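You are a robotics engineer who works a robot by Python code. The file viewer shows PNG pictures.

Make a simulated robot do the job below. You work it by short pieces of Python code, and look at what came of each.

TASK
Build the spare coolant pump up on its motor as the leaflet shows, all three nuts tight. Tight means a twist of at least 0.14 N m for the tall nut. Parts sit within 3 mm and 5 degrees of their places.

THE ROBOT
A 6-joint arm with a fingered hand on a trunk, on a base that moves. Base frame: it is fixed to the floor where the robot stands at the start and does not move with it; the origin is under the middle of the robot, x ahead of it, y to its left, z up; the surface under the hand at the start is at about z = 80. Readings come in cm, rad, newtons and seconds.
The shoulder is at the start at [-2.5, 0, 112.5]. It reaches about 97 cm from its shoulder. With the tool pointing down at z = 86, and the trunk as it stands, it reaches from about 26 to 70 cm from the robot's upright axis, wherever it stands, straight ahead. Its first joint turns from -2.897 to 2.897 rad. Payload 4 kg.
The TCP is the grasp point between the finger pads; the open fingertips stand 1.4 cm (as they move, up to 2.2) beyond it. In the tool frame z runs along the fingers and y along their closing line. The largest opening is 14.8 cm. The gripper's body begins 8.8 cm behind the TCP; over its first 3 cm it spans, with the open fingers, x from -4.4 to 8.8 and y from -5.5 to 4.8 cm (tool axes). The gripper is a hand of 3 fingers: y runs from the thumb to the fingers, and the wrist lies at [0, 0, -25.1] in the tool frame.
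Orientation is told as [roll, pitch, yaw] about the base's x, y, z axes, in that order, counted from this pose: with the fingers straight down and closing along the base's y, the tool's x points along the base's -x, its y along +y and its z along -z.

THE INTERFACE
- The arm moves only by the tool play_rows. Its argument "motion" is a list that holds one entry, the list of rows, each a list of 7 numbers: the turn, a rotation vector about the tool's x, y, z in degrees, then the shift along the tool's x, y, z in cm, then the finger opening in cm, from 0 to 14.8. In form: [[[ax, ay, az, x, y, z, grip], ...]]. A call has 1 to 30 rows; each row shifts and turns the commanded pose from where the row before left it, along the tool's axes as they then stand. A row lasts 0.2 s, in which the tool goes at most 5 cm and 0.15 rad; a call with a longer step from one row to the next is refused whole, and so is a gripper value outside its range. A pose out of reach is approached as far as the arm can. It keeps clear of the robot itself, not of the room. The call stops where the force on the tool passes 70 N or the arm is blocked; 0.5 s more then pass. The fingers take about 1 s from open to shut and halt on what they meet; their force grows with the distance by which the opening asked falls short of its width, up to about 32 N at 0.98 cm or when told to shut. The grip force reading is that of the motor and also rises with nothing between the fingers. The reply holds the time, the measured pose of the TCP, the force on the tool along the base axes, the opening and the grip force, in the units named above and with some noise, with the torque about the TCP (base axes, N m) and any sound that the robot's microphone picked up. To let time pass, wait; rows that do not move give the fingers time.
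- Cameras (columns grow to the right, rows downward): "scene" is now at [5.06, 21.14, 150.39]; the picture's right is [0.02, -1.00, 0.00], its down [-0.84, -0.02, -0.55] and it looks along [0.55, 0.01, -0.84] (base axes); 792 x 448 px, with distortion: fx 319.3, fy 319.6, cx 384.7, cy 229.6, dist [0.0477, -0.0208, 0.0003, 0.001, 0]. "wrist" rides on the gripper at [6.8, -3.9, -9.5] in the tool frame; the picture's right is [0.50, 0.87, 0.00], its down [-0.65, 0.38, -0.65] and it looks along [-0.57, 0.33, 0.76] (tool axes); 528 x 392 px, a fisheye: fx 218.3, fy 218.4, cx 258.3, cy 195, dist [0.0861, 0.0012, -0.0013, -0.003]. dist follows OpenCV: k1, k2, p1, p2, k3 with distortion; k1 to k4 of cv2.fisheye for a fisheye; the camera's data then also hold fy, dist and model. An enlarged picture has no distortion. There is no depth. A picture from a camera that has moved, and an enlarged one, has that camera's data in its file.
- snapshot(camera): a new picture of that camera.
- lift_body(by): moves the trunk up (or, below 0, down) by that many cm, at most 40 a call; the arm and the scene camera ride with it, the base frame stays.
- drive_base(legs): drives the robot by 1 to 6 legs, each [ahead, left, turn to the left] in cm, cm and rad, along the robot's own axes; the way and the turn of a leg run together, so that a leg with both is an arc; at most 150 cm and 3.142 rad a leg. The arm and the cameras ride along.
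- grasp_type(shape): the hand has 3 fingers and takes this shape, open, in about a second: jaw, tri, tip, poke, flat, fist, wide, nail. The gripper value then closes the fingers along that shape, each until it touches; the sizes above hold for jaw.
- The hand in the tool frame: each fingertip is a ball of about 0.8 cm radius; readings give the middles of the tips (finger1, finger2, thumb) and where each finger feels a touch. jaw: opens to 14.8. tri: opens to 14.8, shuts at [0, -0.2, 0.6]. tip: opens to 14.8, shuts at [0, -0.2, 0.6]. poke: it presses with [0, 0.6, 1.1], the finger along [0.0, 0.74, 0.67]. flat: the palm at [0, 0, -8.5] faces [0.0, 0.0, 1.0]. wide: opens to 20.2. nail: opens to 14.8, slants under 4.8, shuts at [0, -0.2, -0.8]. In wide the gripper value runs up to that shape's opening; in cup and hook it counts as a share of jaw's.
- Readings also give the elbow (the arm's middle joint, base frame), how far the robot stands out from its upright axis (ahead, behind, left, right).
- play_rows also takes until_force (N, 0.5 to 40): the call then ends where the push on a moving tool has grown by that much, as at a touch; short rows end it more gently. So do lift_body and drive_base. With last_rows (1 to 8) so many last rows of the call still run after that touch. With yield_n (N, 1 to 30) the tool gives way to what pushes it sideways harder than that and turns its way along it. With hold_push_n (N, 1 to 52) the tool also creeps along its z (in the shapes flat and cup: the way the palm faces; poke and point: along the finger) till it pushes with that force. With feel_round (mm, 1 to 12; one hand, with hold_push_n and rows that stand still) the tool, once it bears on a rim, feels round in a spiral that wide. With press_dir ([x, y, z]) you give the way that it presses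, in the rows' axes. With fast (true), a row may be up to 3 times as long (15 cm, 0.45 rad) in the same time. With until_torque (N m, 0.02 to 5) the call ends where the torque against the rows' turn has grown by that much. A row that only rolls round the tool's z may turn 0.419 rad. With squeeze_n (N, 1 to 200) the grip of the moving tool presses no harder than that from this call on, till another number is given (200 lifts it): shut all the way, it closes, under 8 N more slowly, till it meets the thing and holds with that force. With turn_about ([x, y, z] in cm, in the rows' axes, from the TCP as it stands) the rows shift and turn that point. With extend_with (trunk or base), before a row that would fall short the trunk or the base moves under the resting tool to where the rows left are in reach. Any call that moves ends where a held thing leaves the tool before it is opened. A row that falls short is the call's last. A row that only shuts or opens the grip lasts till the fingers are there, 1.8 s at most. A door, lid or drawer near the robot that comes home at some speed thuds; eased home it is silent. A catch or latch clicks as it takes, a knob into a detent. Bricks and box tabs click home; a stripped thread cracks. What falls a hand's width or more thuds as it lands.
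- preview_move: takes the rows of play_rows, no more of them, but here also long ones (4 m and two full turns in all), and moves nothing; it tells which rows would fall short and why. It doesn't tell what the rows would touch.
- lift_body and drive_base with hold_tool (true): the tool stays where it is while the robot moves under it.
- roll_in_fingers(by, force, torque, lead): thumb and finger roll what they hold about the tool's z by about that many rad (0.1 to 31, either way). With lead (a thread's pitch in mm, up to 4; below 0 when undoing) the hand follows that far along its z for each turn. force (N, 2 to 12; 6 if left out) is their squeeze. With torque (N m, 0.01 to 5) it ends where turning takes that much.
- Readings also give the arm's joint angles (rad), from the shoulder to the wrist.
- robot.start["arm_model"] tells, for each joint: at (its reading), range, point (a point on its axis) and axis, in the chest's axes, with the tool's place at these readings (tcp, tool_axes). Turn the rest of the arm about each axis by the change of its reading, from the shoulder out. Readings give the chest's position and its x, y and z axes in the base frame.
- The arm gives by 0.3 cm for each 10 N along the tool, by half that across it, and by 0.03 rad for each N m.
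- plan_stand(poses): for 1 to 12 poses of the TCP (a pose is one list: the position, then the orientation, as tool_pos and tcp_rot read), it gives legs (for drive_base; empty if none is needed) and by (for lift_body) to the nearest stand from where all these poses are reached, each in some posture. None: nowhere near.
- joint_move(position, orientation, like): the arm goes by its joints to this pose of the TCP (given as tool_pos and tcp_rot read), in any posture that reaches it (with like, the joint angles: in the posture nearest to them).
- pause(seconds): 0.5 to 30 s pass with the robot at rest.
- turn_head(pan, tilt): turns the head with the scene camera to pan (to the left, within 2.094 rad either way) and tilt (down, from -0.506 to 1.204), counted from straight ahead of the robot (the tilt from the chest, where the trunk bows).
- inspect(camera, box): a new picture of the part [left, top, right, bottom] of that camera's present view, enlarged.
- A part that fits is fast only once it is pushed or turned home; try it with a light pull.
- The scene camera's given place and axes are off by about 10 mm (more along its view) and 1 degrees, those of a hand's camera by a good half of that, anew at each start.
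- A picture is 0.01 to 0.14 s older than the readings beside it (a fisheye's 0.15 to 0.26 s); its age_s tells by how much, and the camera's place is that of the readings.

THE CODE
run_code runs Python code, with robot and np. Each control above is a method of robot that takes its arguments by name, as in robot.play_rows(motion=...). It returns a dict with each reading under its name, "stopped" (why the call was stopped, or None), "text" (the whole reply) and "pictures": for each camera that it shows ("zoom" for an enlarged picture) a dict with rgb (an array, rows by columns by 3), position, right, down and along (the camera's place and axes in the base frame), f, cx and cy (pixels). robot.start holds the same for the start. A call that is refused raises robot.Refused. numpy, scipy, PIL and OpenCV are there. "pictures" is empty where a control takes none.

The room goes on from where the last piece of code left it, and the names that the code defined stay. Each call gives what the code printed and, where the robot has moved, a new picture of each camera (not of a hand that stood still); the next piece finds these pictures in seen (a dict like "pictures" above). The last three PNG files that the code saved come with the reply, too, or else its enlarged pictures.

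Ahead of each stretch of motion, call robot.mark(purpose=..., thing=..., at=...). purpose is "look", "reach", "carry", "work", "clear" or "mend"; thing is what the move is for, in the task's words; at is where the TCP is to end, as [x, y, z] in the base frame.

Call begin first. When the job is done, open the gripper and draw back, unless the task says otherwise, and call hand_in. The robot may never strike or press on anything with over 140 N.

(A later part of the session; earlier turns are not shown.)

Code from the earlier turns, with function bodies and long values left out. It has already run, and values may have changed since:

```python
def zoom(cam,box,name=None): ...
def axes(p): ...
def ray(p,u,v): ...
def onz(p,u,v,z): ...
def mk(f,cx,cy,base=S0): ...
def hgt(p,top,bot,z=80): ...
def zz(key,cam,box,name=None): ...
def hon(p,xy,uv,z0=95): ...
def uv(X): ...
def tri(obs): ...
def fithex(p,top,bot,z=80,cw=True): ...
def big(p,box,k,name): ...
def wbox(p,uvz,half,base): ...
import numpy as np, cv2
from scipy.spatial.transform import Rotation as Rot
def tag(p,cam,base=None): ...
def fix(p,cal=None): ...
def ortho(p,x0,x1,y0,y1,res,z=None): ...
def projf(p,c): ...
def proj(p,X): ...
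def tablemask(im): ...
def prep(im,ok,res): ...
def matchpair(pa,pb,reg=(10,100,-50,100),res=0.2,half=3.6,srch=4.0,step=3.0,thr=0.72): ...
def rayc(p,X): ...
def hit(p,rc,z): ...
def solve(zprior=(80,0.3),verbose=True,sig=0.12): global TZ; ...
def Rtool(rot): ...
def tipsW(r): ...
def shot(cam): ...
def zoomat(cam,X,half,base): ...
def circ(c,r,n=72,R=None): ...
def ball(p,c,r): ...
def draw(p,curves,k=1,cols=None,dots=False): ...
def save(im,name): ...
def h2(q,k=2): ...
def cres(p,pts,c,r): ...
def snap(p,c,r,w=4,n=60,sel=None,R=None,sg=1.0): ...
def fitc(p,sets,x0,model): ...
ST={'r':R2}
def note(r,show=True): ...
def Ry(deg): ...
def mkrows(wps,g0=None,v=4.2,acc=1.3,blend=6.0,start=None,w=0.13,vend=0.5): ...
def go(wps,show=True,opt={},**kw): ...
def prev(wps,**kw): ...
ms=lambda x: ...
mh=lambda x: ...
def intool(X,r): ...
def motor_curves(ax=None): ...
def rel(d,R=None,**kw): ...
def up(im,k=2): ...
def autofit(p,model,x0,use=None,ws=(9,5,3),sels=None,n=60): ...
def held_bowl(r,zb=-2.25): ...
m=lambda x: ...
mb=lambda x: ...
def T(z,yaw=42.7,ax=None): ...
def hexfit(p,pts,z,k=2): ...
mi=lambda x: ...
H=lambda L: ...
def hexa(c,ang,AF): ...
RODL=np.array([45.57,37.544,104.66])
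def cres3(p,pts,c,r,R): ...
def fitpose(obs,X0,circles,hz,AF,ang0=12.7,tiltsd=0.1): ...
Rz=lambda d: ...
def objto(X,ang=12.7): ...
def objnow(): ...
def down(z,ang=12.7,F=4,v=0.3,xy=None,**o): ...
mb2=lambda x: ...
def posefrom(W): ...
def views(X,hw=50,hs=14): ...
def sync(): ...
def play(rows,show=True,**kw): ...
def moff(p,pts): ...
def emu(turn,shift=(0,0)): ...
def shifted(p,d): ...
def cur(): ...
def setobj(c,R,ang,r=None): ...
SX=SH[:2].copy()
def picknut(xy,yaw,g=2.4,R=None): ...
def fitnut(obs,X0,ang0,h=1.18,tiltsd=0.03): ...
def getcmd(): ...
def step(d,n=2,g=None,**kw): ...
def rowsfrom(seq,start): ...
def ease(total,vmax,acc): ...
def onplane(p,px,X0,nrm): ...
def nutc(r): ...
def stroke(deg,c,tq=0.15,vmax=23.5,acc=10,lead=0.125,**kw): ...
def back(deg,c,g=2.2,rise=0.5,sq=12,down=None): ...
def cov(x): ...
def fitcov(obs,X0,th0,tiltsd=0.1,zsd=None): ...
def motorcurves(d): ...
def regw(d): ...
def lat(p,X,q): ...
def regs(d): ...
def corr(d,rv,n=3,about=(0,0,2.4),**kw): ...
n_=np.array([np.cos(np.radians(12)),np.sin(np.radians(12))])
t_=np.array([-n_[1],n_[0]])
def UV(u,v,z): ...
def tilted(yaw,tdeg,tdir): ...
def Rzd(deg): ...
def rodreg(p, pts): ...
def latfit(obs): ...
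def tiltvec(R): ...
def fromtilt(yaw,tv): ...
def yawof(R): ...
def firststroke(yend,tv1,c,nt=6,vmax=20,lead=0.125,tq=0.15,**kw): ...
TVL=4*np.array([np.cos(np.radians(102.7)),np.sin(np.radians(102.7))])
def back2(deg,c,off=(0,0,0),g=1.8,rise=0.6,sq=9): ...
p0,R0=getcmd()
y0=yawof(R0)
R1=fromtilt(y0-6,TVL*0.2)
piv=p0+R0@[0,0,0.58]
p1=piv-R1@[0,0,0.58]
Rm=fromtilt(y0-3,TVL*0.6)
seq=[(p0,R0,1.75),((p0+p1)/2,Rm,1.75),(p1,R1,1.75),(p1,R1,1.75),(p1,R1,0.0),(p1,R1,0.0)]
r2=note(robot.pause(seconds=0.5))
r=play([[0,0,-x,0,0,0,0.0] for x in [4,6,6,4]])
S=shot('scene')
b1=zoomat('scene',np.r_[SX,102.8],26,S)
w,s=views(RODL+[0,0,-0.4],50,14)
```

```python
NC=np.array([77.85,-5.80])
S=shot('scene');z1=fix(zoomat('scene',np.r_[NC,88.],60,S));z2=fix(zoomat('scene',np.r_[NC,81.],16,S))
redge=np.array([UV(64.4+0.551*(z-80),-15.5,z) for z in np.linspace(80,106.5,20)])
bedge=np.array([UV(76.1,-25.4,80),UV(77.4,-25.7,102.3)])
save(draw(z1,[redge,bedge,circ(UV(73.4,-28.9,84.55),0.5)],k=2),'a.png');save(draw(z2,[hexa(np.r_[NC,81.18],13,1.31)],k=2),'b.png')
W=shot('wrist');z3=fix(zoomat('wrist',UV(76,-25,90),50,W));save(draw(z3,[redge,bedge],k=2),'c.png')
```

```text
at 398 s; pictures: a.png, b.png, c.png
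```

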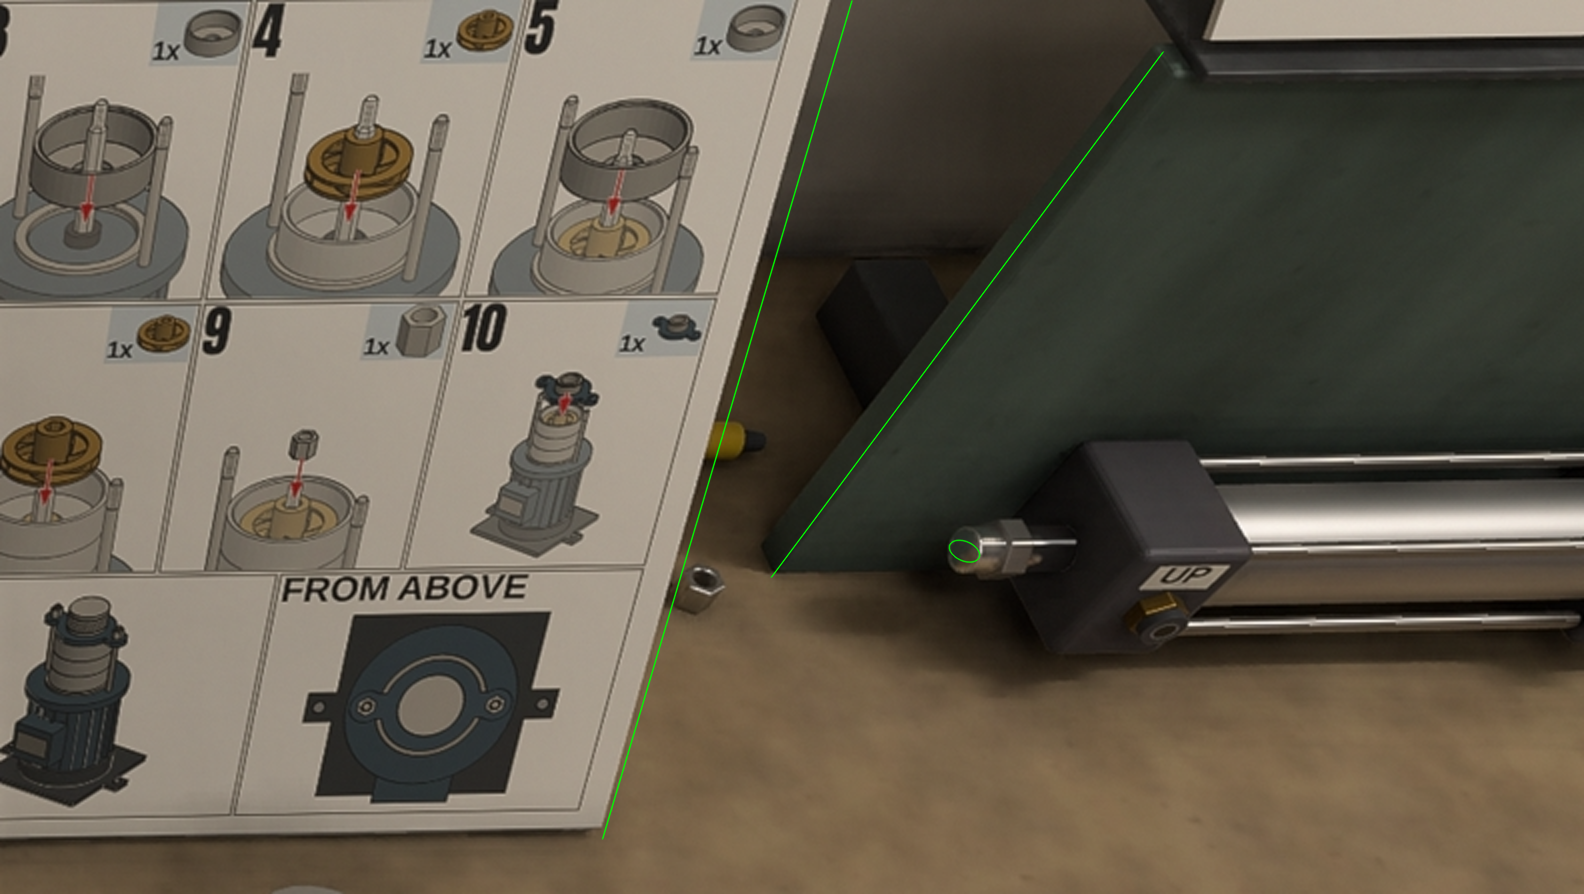

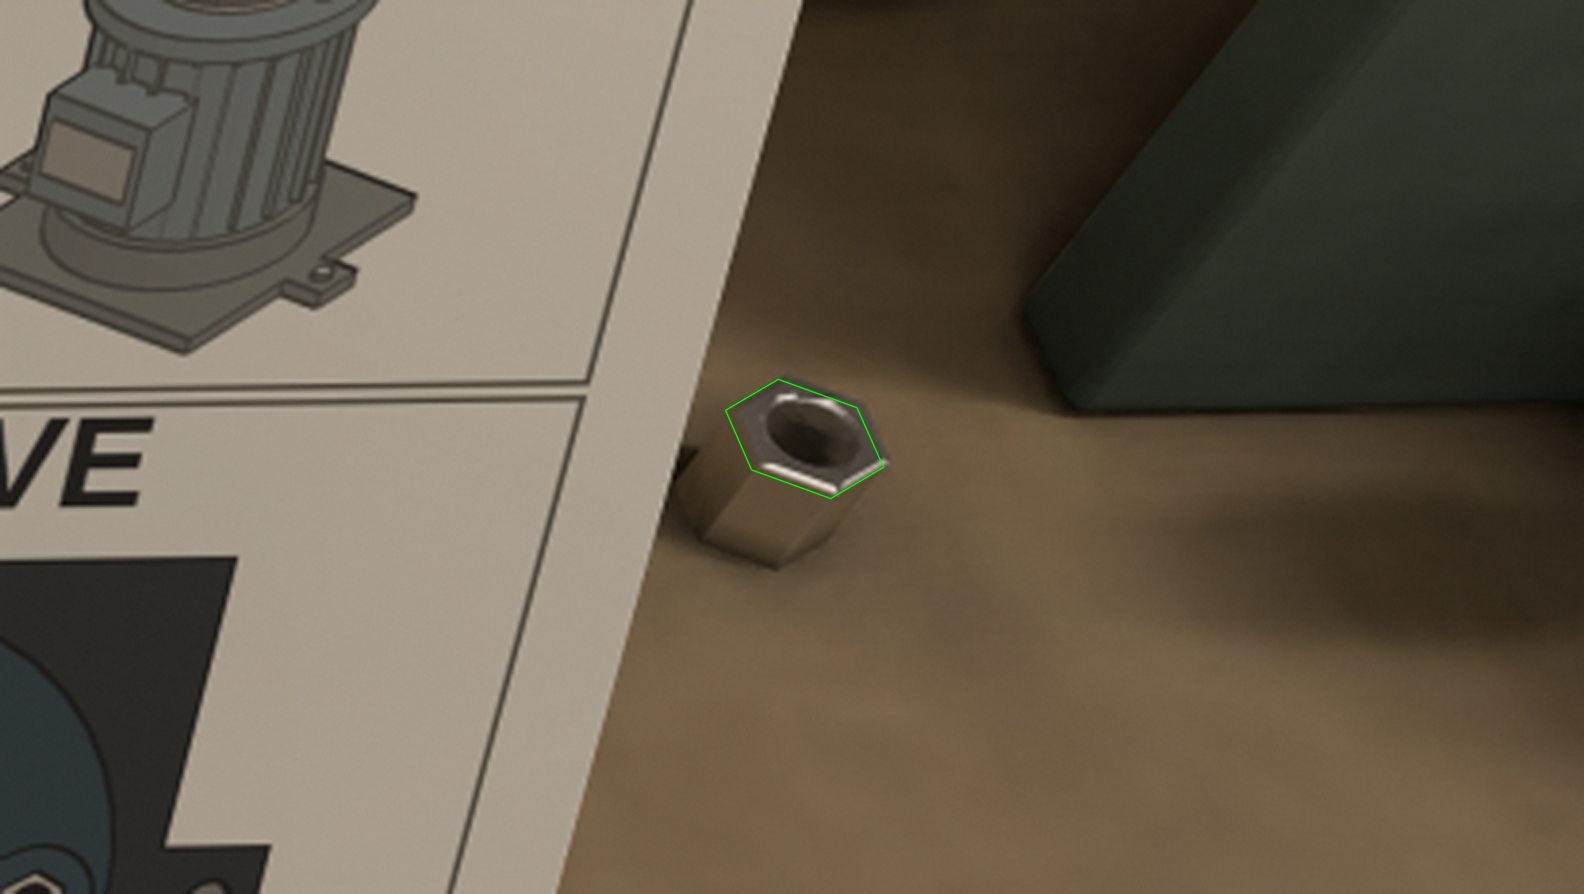

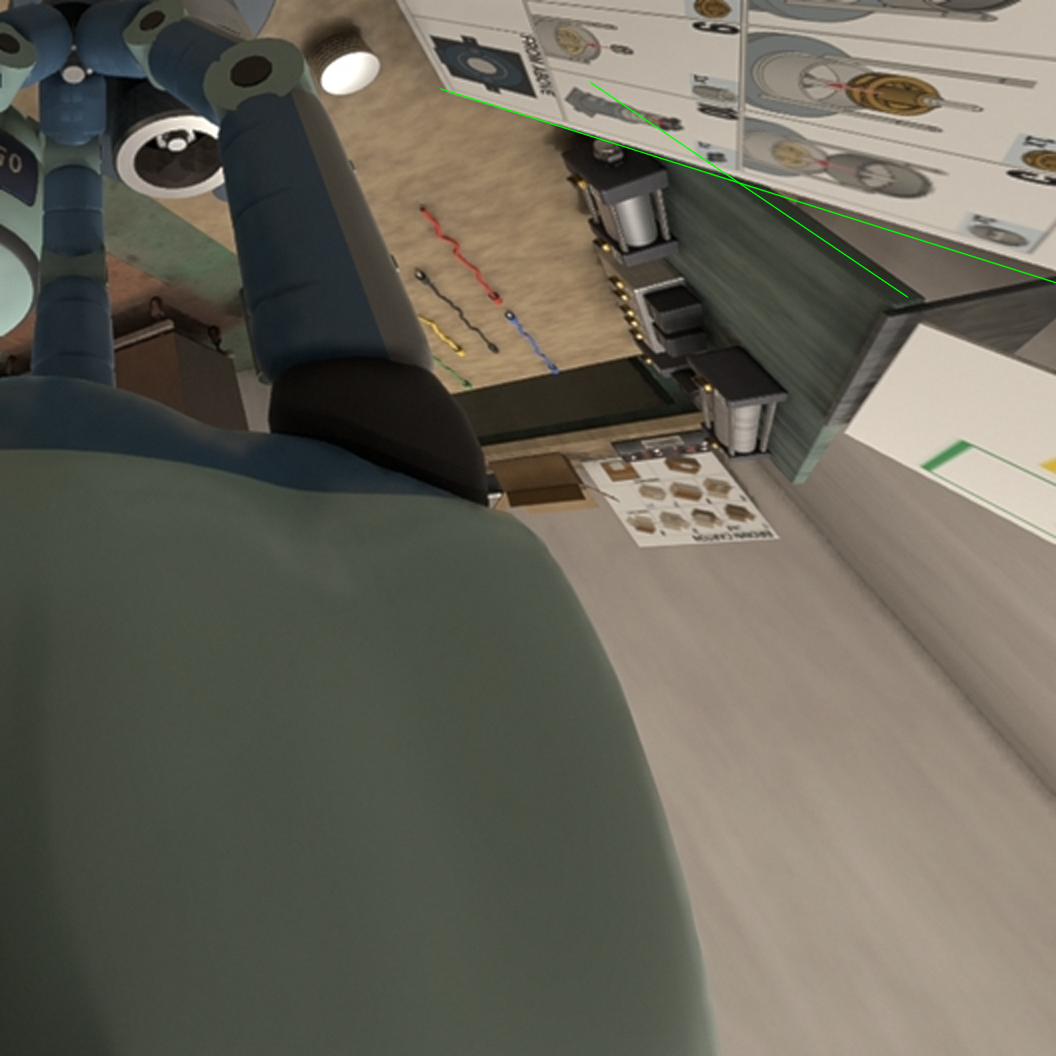

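```python
def handpts(rt=1.85):
    P=[];E=[np.array([np.cos(a),np.sin(a),0]) for a in np.radians([30,150,270])];ez=np.array([0,0,1.])
    ch=[(rt,0.6,0.9),(rt+1.7,-1.0,1.2),(4.35+0.3*rt,-4.0,1.4),(3.6,-8.5,1.3),(3.3,-10,1.6)]
    for i,e in enumerate(E):
        for A,B in zip(ch,ch[1:]):
            for f in np.linspace(0,1,5):
                q=np.array(A)*(1-f)+np.array(B)*f;P.append([*(e*q[0]+ez*q[1]),q[2],i])
    for z,r_ in [(-9.3,4.4),(-10.5,4.4),(-11.5,4.3),(-13,3.8),(-15,3.1),(-17,3.3),(-19,4.0),(-21,4.2)]:
        for a in np.linspace(0,2*np.pi,24,endpoint=False): P.append([(r_-0.5)*np.cos(a),(r_-0.5)*np.sin(a),z,0.5,3 if z>-14 else 4])
    P.append([0,0,-25.1,5.4,5])
    for f,z,r_ in [(8.6,-10.3,2.1),(6.5,-11,1.3),(5,-11.5,1.3),(7,-13,1.0)]: P.append([f*0.866,-f*0.5,z,r_,6])
    return np.array(P)
def sbox(Q,lo,hi):
    d=np.maximum(np.array(lo)-Q,Q-np.array(hi));return np.linalg.norm(np.maximum(d,0),axis=1)+np.minimum(d.max(1),0)
def scap(Q,a,b,r_):
    a,b=np.array(a,float),np.array(b,float);t=np.clip((Q-a)@(b-a)/((b-a)@(b-a)),0,1);return np.linalg.norm(Q-a-t[:,None]*(b-a),axis=1)-r_
def clear(p,R,rt=1.85,show=False):
    P=handpts(rt);X=p+P[:,:3]@R.T;Q=np.c_[X[:,:2]@n_,X[:,:2]@t_,X[:,2]]
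    a=np.array([0.4826,0.8758]);L=np.c_[(Q[:,[0,2]]-[64.4,80])@a,Q[:,1],(Q[:,[0,2]]-[64.4,80])@[a[1],-a[0]]]
    D=dict(leaflet=sbox(L,[0,-15.4,-0.1],[30.3,26.7,0.4]),board=sbox(Q,[76.1,-80,80],[78.4,-25.4,102.5]),sign=sbox(Q,[76.3,-80,102.3],[92,-25.8,130]),
      rod=scap(Q,[73.4,-29.3,84.55],[73.4,-33,84.55],0.9),block=sbox(Q,[70.3,-80,81],[76.1,-32.4,87.5]),plug=scap(Q,[82,-26.7,80.7],[82,-19,80.7],0.8))
    out={k:(round(float((v-P[:,3]).min()),2),int(P[(v-P[:,3]).argmin(),4])) for k,v in D.items()}
    if show: print(out)
    return min(v[0] for v in out.values())
pC=np.r_[NC,81.6]
for yaw in (-47,-40,-32,-25,-17,-8):
    for td,tdir in [(3,150),(4,150),(5,150),(4,170),(5,170),(4,130)]:
        R=tilted(yaw,td,tdir);p=np.r_[NC,81.0]-R[:,2]*0.6
        print(yaw,td,tdir,end=' ');clear(p,R,show=True)
```

```text
-47 3 150 {'leaflet': (1.58, 6), 'board': (-0.01, 3), 'sign': (-0.02, 5), 'rod': (3.55, 2), 'block': (6.77, 2), 'plug': (2.52, 1)}
-47 4 150 {'leaflet': (1.55, 6), 'board': (0.1, 1), 'sign': (0.4, 5), 'rod': (3.61, 2), 'block': (6.83, 2), 'plug': (2.57, 1)}
-47 5 150 {'leaflet': (1.53, 6), 'board': (0.13, 1), 'sign': (0.82, 5), 'rod': (3.67, 2), 'block': (6.88, 2), 'plug': (2.62, 1)}
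-47 4 170 {'leaflet': (1.76, 6), 'board': (-0.04, 3), 'sign': (0.11, 5), 'rod': (3.56, 2), 'block': (6.73, 2), 'plug': (2.59, 1)}
-47 5 170 {'leaflet': (1.79, 6), 'board': (-0.01, 1), 'sign': (0.49, 5), 'rod': (3.61, 2), 'block': (6.76, 2), 'plug': (2.65, 1)}
-47 4 130 {'leaflet': (1.07, 5), 'board': (0.08, 3), 'sign': (0.55, 5), 'rod': (3.64, 2), 'block': (6.9, 2), 'plug': (2.53, 1)}
-40 3 150 {'leaflet': (1.7, 5), 'board': (-0.2, 3), 'sign': (-0.02, 5), 'rod': (3.01, 2), 'block': (6.28, 2), 'plug': (2.36, 1)}
-40 4 150 {'leaflet': (1.65, 5), 'board': (-0.05, 3), 'sign': (0.4, 5), 'rod': (3.07, 2), 'block': (6.33, 2), 'plug': (2.4, 1)}
-40 5 150 {'leaflet': (1.62, 5), 'board': (0.11, 3), 'sign': (0.82, 5), 'rod': (3.13, 2), 'block': (6.39, 2), 'plug': (2.45, 1)}
-40 4 170 {'leaflet': (2.12, 0), 'board': (-0.15, 3), 'sign': (0.11, 5), 'rod': (3.01, 2), 'block': (6.24, 2), 'plug': (2.43, 1)}
-40 5 170 {'leaflet': (1.98, 0), 'board': (0.02, 3), 'sign': (0.49, 5), 'rod': (3.06, 2), 'block': (6.27, 2), 'plug': (2.49, 1)}
-40 4 130 {'leaflet': (1.07, 5), 'board': (0.07, 3), 'sign': (0.55, 5), 'rod': (3.1, 2), 'block': (6.41, 2), 'plug': (2.35, 1)}
-32 3 150 {'leaflet': (1.7, 5), 'board': (-0.01, 3), 'sign': (-0.02, 5), 'rod': (2.37, 2), 'block': (5.77, 2), 'plug': (2.22, 1)}
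-32 4 150 {'leaflet': (1.65, 5), 'board': (0.15, 3), 'sign': (0.4, 5), 'rod': (2.44, 2), 'block': (5.83, 2), 'plug': (2.26, 1)}
-32 5 150 {'leaflet': (1.61, 4), 'board': (0.28, 3), 'sign': (0.82, 5), 'rod': (2.51, 2), 'block': (5.88, 2), 'plug': (2.31, 1)}
-32 4 170 {'leaflet': (1.97, 0), 'board': (-0.04, 3), 'sign': (0.11, 5), 'rod': (2.36, 2), 'block': (5.73, 2), 'plug': (2.3, 1)}
-32 5 170 {'leaflet': (1.85, 0), 'board': (0.03, 3), 'sign': (0.49, 5), 'rod': (2.41, 2), 'block': (5.76, 2), 'plug': (2.35, 1)}
-32 4 130 {'leaflet': (1.07, 5), 'board': (0.08, 3), 'sign': (0.55, 5), 'rod': (2.5, 2), 'block': (5.9, 2), 'plug': (2.21, 1)}
-25 3 150 {'leaflet': (1.7, 5), 'board': (-0.2, 3), 'sign': (-0.02, 5), 'rod': (1.85, 2), 'block': (5.38, 2), 'plug': (2.14, 1)}
-25 4 150 {'leaflet': (1.65, 5), 'board': (-0.05, 3), 'sign': (0.4, 5), 'rod': (1.92, 2), 'block': (5.44, 2), 'plug': (2.19, 1)}
-25 5 150 {'leaflet': (1.62, 5), 'board': (0.11, 3), 'sign': (0.82, 5), 'rod': (2.0, 2), 'block': (5.49, 2), 'plug': (2.23, 1)}
-25 4 170 {'leaflet': (1.93, 0), 'board': (-0.15, 3), 'sign': (0.11, 5), 'rod': (1.83, 2), 'block': (5.34, 2), 'plug': (2.22, 1)}
-25 5 170 {'leaflet': (1.82, 0), 'board': (0.02, 3), 'sign': (0.49, 5), 'rod': (1.88, 2), 'block': (5.37, 2), 'plug': (2.28, 1)}
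-25 4 130 {'leaflet': (1.07, 5), 'board': (0.07, 3), 'sign': (0.55, 5), 'rod': (1.99, 2), 'block': (5.51, 2), 'plug': (2.13, 1)}
-17 3 150 {'leaflet': (1.7, 5), 'board': (-0.01, 3), 'sign': (-0.02, 5), 'rod': (1.34, 2), 'block': (5.01, 2), 'plug': (2.11, 1)}
-17 4 150 {'leaflet': (1.65, 5), 'board': (0.15, 3), 'sign': (0.4, 5), 'rod': (1.41, 2), 'block': (5.07, 2), 'plug': (2.15, 1)}
-17 5 150 {'leaflet': (1.61, 4), 'board': (0.28, 3), 'sign': (0.82, 5), 'rod': (1.48, 2), 'block': (5.12, 2), 'plug': (2.19, 1)}
-17 4 170 {'leaflet': (1.98, 0), 'board': (-0.04, 3), 'sign': (0.11, 5), 'rod': (1.3, 2), 'block': (4.97, 2), 'plug': (2.2, 1)}
-17 5 170 {'leaflet': (1.88, 0), 'board': (0.03, 3), 'sign': (0.49, 5), 'rod': (1.35, 2), 'block': (5.0, 2), 'plug': (2.25, 1)}
-17 4 130 {'leaflet': (1.07, 5), 'board': (0.08, 3), 'sign': (0.55, 5), 'rod': (1.48, 2), 'block': (5.14, 2), 'plug': (2.09, 1)}
-8 3 150 {'leaflet': (1.7, 5), 'board': (-0.14, 3), 'sign': (-0.02, 5), 'rod': (0.92, 2), 'block': (4.69, 2), 'plug': (2.15, 1)}
-8 4 150 {'leaflet': (1.65, 5), 'board': (-0.02, 3), 'sign': (0.4, 5), 'rod': (0.99, 2), 'block': (4.75, 2), 'plug': (2.18, 1)}
-8 5 150 {'leaflet': (1.61, 4), 'board': (0.11, 3), 'sign': (0.82, 5), 'rod': (1.05, 2), 'block': (4.8, 2), 'plug': (2.22, 1)}
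-8 4 170 {'leaflet': (2.16, 0), 'board': (-0.19, 3), 'sign': (0.11, 5), 'rod': (0.86, 2), 'block': (4.65, 2), 'plug': (2.23, 1)}
-8 5 170 {'leaflet': (2.07, 0), 'board': (-0.04, 3), 'sign': (0.49, 5), 'rod': (0.9, 2), 'block': (4.68, 2), 'plug': (2.28, 1)}
-8 4 130 {'leaflet': (1.07, 5), 'board': (0.12, 3), 'sign': (0.55, 5), 'rod': (1.08, 2), 'block': (4.82, 2), 'plug': (2.12, 1)}
at 398 s; pictures: none, as the robot has not moved
```

```python
S=shot('scene');pt=np.array(ST['r']['tool_pos']);Rt=Rtool(ST['r']['tcp_rot'])
hz=fix(zoomat('scene',pt+[0,0,14],60,S))
save(draw(hz,[circ(pt-Rt[:,2]*h,r_) for h,r_ in [(9.3,4.4),(11.5,4.0),(15,3.0),(20,3.9)]]+[np.array([pt,pt-Rt[:,2]*26])],k=2),'a.png')
```

```text
at 398 s; pictures: a.png
```

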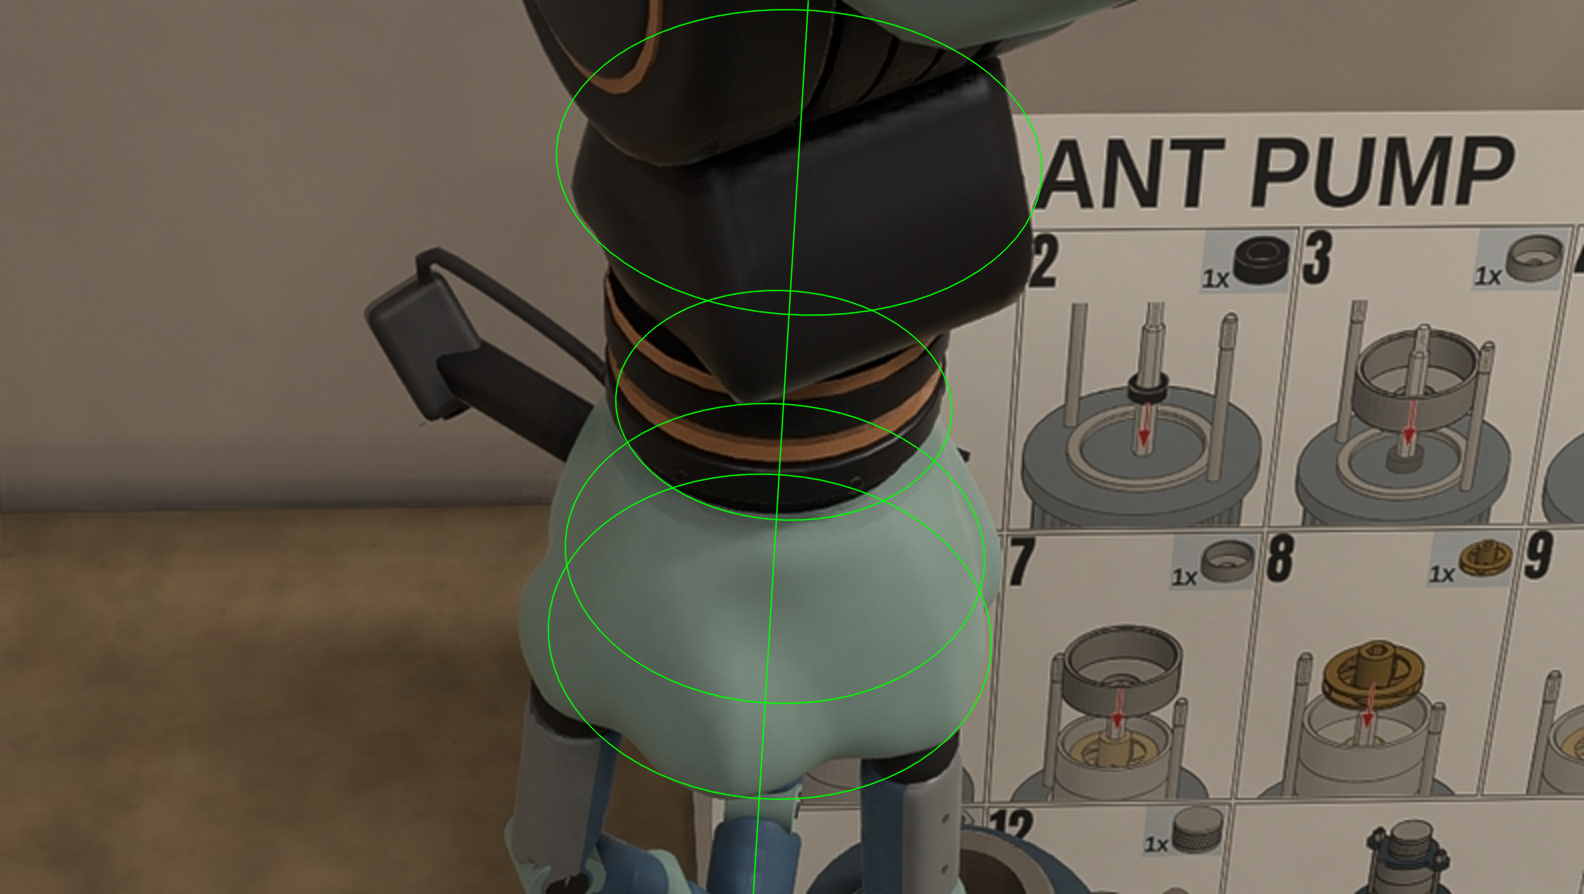

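```python
def handpts(rt=1.85):
    P=[];E=[np.array([np.cos(a),np.sin(a),0]) for a in np.radians([30,150,270])];ez=np.array([0,0,1.])
    ch=[(rt,0.6,0.9),(rt+1.7,-1.0,1.0),(4.35+0.3*rt,-4.0,1.15),(3.6,-8.5,1.1),(3.3,-10,1.5)]
    for i,e in enumerate(E):
        for A,B in zip(ch,ch[1:]):
            for f in np.linspace(0,1,5):
                q=np.array(A)*(1-f)+np.array(B)*f
                for sd in (-0.3,0.3): P.append([*(e*q[0]+ez*q[1]+sd*np.cross(ez,e)),q[2]-0.15,i])
    for z,r_ in [(-9.3,4.5),(-10.5,4.8),(-11.5,4.6),(-13,3.9)]:
        for a in np.linspace(0,2*np.pi,72,endpoint=False):
            rr=min(r_,r_*0.905/np.cos(((a+np.pi/6)%(np.pi/3))-np.pi/6))-0.5;P.append([rr*np.cos(a),rr*np.sin(a),z,0.5,3])
    for z,r_ in [(-15,3.1),(-17,3.3),(-19,4.0),(-21,4.2)]:
        for a in np.linspace(0,2*np.pi,48,endpoint=False): P.append([(r_-0.5)*np.cos(a),(r_-0.5)*np.sin(a),z,0.5,4])
    P.append([0,0,-25.1,5.4,5])
    for f,z,r_ in [(8.6,-10.3,2.1),(6.5,-11,1.3),(5,-11.5,1.3),(7,-13,1.0)]: P.append([f*0.866,-f*0.5,z,r_,6])
    return np.array(P)
for td in (5,6,7,8):
    best=[]
    for yaw in range(-53,-10,3):
        for tdir in range(120,175,5):
            R=tilted(yaw,td,tdir);p=np.r_[NC,81.0]-R[:,2]*0.6;best.append((clear(p,R),yaw,tdir))
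    best.sort(reverse=True);print(td,best[:5]);_,yaw,tdir=best[0];R=tilted(yaw,td,tdir);clear(np.r_[NC,81.0]-R[:,2]*0.6,R,show=True)
print(robot.preview_move(motion=[mkrows([(np.r_[NC,81.6],tilted(-44,6,140),2.2)],v=40,acc=40,w=3)])['text'])
```

```text
5 [(0.27, -11, 120), (0.27, -47, 135), (0.27, -47, 130), (0.25, -47, 140), (0.25, -47, 125)]
{'leaflet': (0.57, 5), 'board': (0.27, 3), 'sign': (1.01, 5), 'rod': (1.59, 2), 'block': (5.3, 2), 'plug': (2.41, 1)}
6 [(0.44, -47, 125), (0.43, -11, 125), (0.42, -47, 130), (0.41, -44, 145), (0.4, -11, 130)]
{'leaflet': (0.54, 5), 'board': (0.44, 3), 'sign': (1.45, 5), 'rod': (3.87, 2), 'block': (7.2, 2), 'plug': (2.79, 1)}
7 [(0.6, -44, 145), (0.6, -44, 140), (0.6, -44, 135), (0.6, -44, 130), (0.59, -11, 130)]
{'leaflet': (1.16, 4), 'board': (0.6, 3), 'sign': (1.74, 5), 'rod': (3.67, 2), 'block': (6.96, 2), 'plug': (2.85, 1)}
8 [(0.75, -41, 140), (0.74, -41, 145), (0.72, -41, 150), (0.71, -44, 140), (0.69, -41, 155)]
{'leaflet': (0.79, 4), 'board': (0.75, 3), 'sign': (2.24, 5), 'rod': (3.52, 2), 'block': (6.86, 2), 'plug': (2.81, 1)}
every row is in reach
fingertips at the last pose, as now bent (base frame): [[77.4, -4.7, 81.0], [78.7, -5.7, 81.3], [77.1, -6.2, 81.2]]
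at 398 s; pictures: scene, wrist
```

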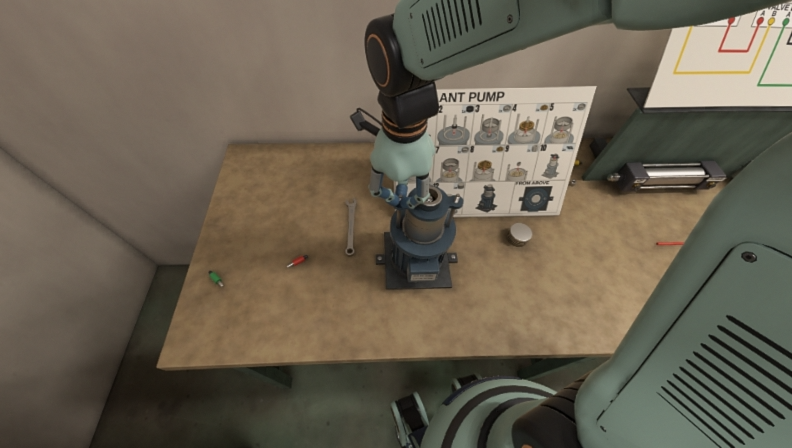

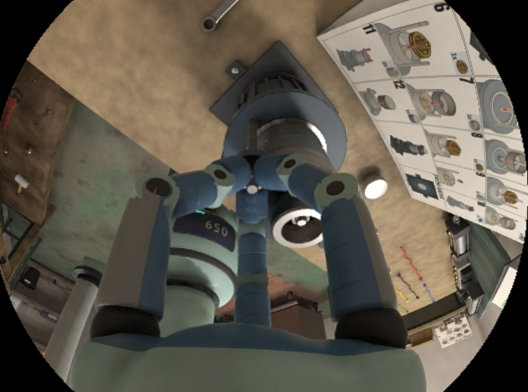

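```python
RC=tilted(-45,6,145);pC=np.r_[NC,81.0]-RC[:,2]*0.6;uC=np.array([pC[:2]@n_,pC[:2]@t_]);print(pC,uC)
for z in (81.6,83.8,86,90,95,100):
    print(z,[(du,max((clear(UV(uC[0]+du,uC[1]+dv,z),RC),dv) for dv in np.arange(-3,1.1,0.25).round(2).tolist())) for du in (0,-0.5,-1,-2,-4,-6,-9)])
```

```text
[77.799 -5.764 81.597] [ 74.9   -21.813]
81.6 [(0, (0.82, 0.5)), (-0.5, (0.92, 0.5)), (-1, (0.67, 0.25)), (-2, (0.65, 0.25)), (-4, (0.89, 0.0)), (-6, (1.96, -1.75)), (-9, (2.89, -2.5))]
83.8 [(0, (0.62, 0.25)), (-0.5, (0.67, 0.25)), (-1, (0.62, 0.25)), (-2, (0.58, 0.25)), (-4, (0.72, -0.25)), (-6, (2.0, -2.0)), (-9, (3.54, -2.75))]
86 [(0, (0.6, 0.25)), (-0.5, (0.58, 0.25)), (-1, (0.58, 0.25)), (-2, (0.57, 0.25)), (-4, (0.57, -0.5)), (-6, (2.0, -1.75)), (-9, (4.24, -3.0))]
90 [(0, (0.53, 0.25)), (-0.5, (0.42, 0.0)), (-1, (0.4, 0.0)), (-2, (0.24, 0.0)), (-4, (0.72, -0.25)), (-6, (2.23, -0.75)), (-9, (5.0, -2.0))]
95 [(0, (0.24, -0.25)), (-0.5, (0.25, 0.0)), (-1, (0.42, 0.0)), (-2, (0.69, 0.5)), (-4, (1.65, 1.0)), (-6, (3.07, 1.0)), (-9, (5.58, 0.75))]
100 [(0, (1.18, 0.5)), (-0.5, (1.34, 0.75)), (-1, (1.51, 1.0)), (-2, (1.71, 1.0)), (-4, (2.18, 1.0)), (-6, (3.47, 1.0)), (-9, (5.96, 1.0))]
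at 398 s; pictures: none, as the robot has not moved
```

```python
robot.mark(purpose='clear',thing='second tall nut',at=[float(RODL[0]),float(RODL[1]),107.5])
r=play([[0,0,0,0,0,0,1.8],[0,0,0,0,0,-0.8,1.9],[0,0,0,0,0,-1.5,2.3]],squeeze_n=7,show=False)
wl,sl=views(RODL+[0,0,-1.2],45,12)
p0,R0=getcmd()
robot.mark(purpose='reach',thing='third tall nut',at=[*map(float,pC)])
wps=[(p0+[0,-1.5,4.5],fromtilt(-141,TVL*0.2),2.3),(UV(58,-20,104),tilted(-62,5,145),2.3),(UV(65,-24.3,89),RC,2.3),(UV(68,-23.5,84.2),RC,2.3)]
rows=mkrows(wps,start=(p0,R0),v=4.2,acc=1.1,vend=0.3,w=0.145);print(len(rows),robot.preview_move(motion=[rows])['text'][:300])
def pathclear(rows,p,R):
    out=[]
    for row in rows:
        p=p+R@row[3:6];R=R@Rot.from_rotvec(row[:3],degrees=True).as_matrix();out.append(clear(p,R))
    return out
pc=pathclear(rows,p0,R0);print(pc)
if min(pc)>1.5: r=play(rows)
save(up(wl['rgb']),'a.png');save(up(sl['rgb']),'b.png')
```

```text
settled [ 45.413  37.401 106.847] [ 0.014 -0.002 -2.621] zoom pose diff [0. 0. 0.]
cmd [ 45.554  37.619 106.794] [ 0.013 -0.004 -2.621] meas-cmd [-0.14  -0.218  0.053] rms 0.025
22 every row is in reach
fingertips at the last pose, as now bent (base frame): [[71.0, -7.1, 83.5], [73.3, -9.4, 83.9], [70.1, -10.2, 83.6]]
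[20.27, 21.17, 22.0, 21.43, 20.71, 20.03, 19.39, 18.79, 18.23, 17.71, 17.22, 16.75, 16.04, 14.73, 12.57, 10.38, 8.32, 6.36, 4.45, 2.8, 2.1, 1.98]
t: 404.9 | tool_pos: [71.5, -8.73, 84.17] | tcp_rot: [0.019, -0.105, -0.79] | ft_force: [-0.2, 0.8, -0.3] | torque: [-0.01, 0.04, -0.05] | opening: 2.34 | finger_force: 0.1 | fingertips: [[1.71, 0.97, 0.65], [-1.76, 0.91, 0.53], [0.04, -1.91, 0.59]] | joint angles: [0.846, 0.864, 0.0, 1.414, 0.115, 0.675, -1.218] | joints allow a turn about the tool's z of: [4.189, -1.745]
   pic pose [71.534 -8.919 84.157] [ 0.018 -0.105 -0.787]
at 405 s; pictures: scene, wrist, a.png, b.png
```

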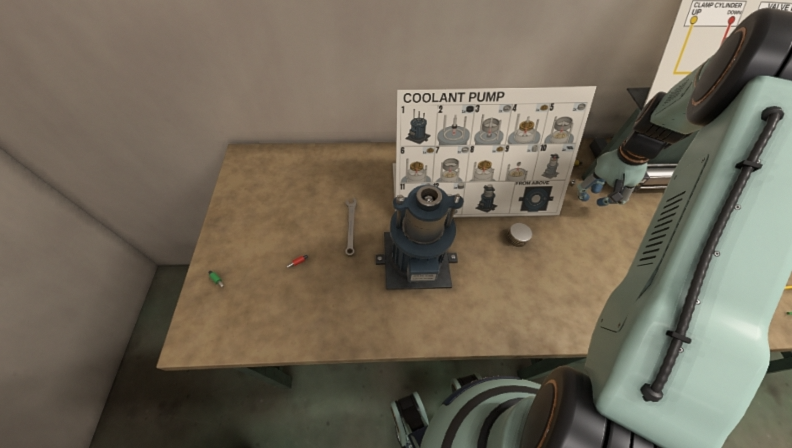

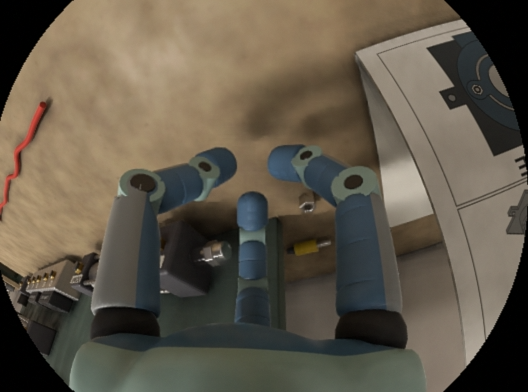

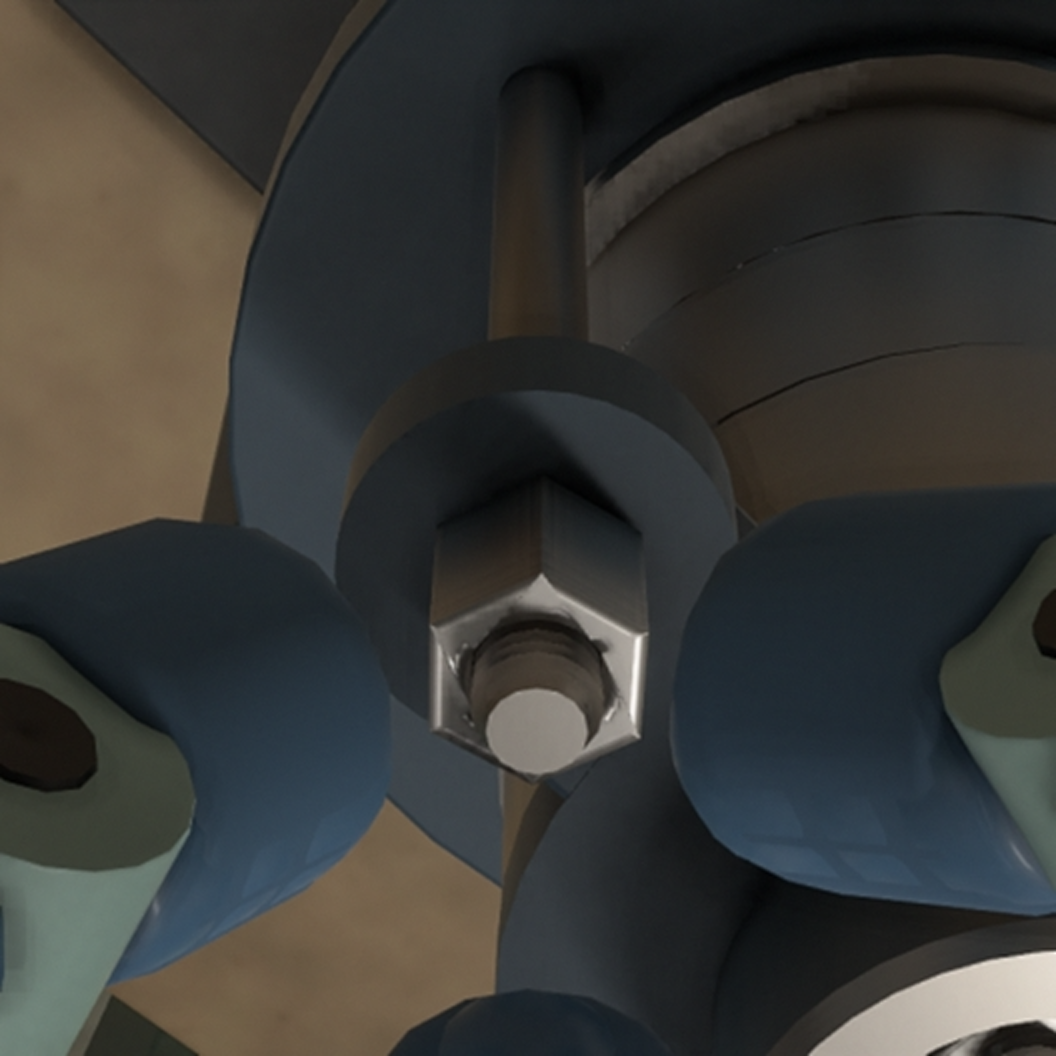

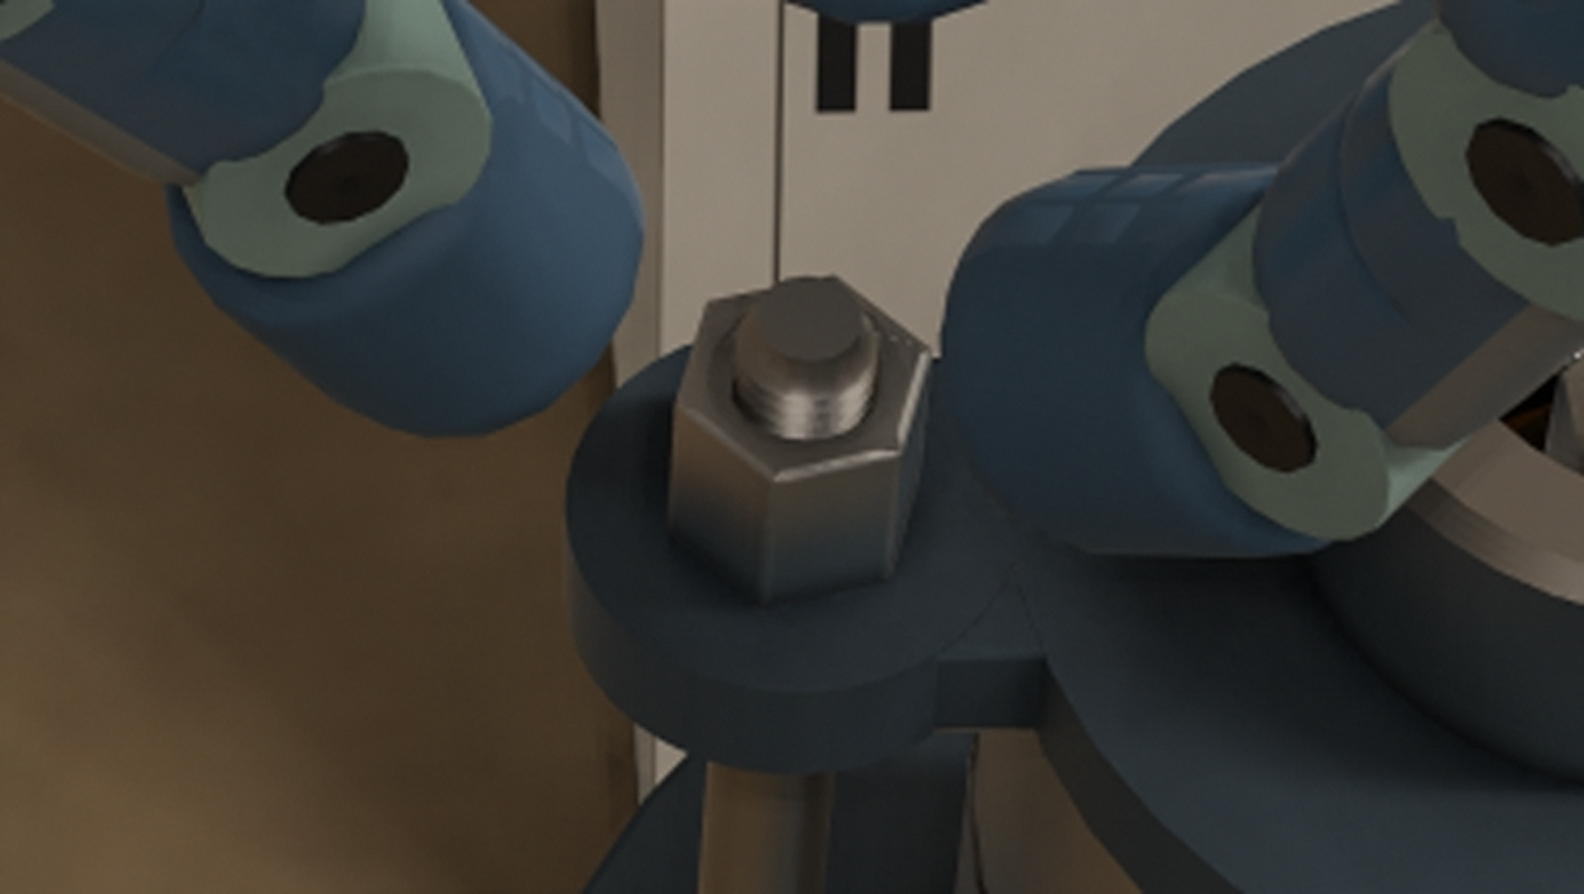

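```python
W=shot('wrist');S=shot('scene')
wa=fix(zoomat('wrist',UV(75.5,-23.5,82),70,W));wb=fix(W)
bedge=[np.array([UV(u,-25.4,z) for z in np.linspace(80,102.3,20)]) for u in (76.1,78.0)]
cur_=[redge,*bedge,hexa(np.r_[NC,81.18],13,1.31),np.array([UV(76.1,v,80) for v in np.linspace(-25.4,-35,10)]),circ(UV(73.4,-28.9,84.55),0.3)]
save(draw(wa,cur_,k=2),'a.png');save(draw(wb,cur_,k=2),'b.png')
sp=fix(zoomat('scene',np.r_[SX,102.8],26,S));save(up(sp['rgb']),'c.png')
```

```text
at 405 s; pictures: a.png, b.png, c.png
```

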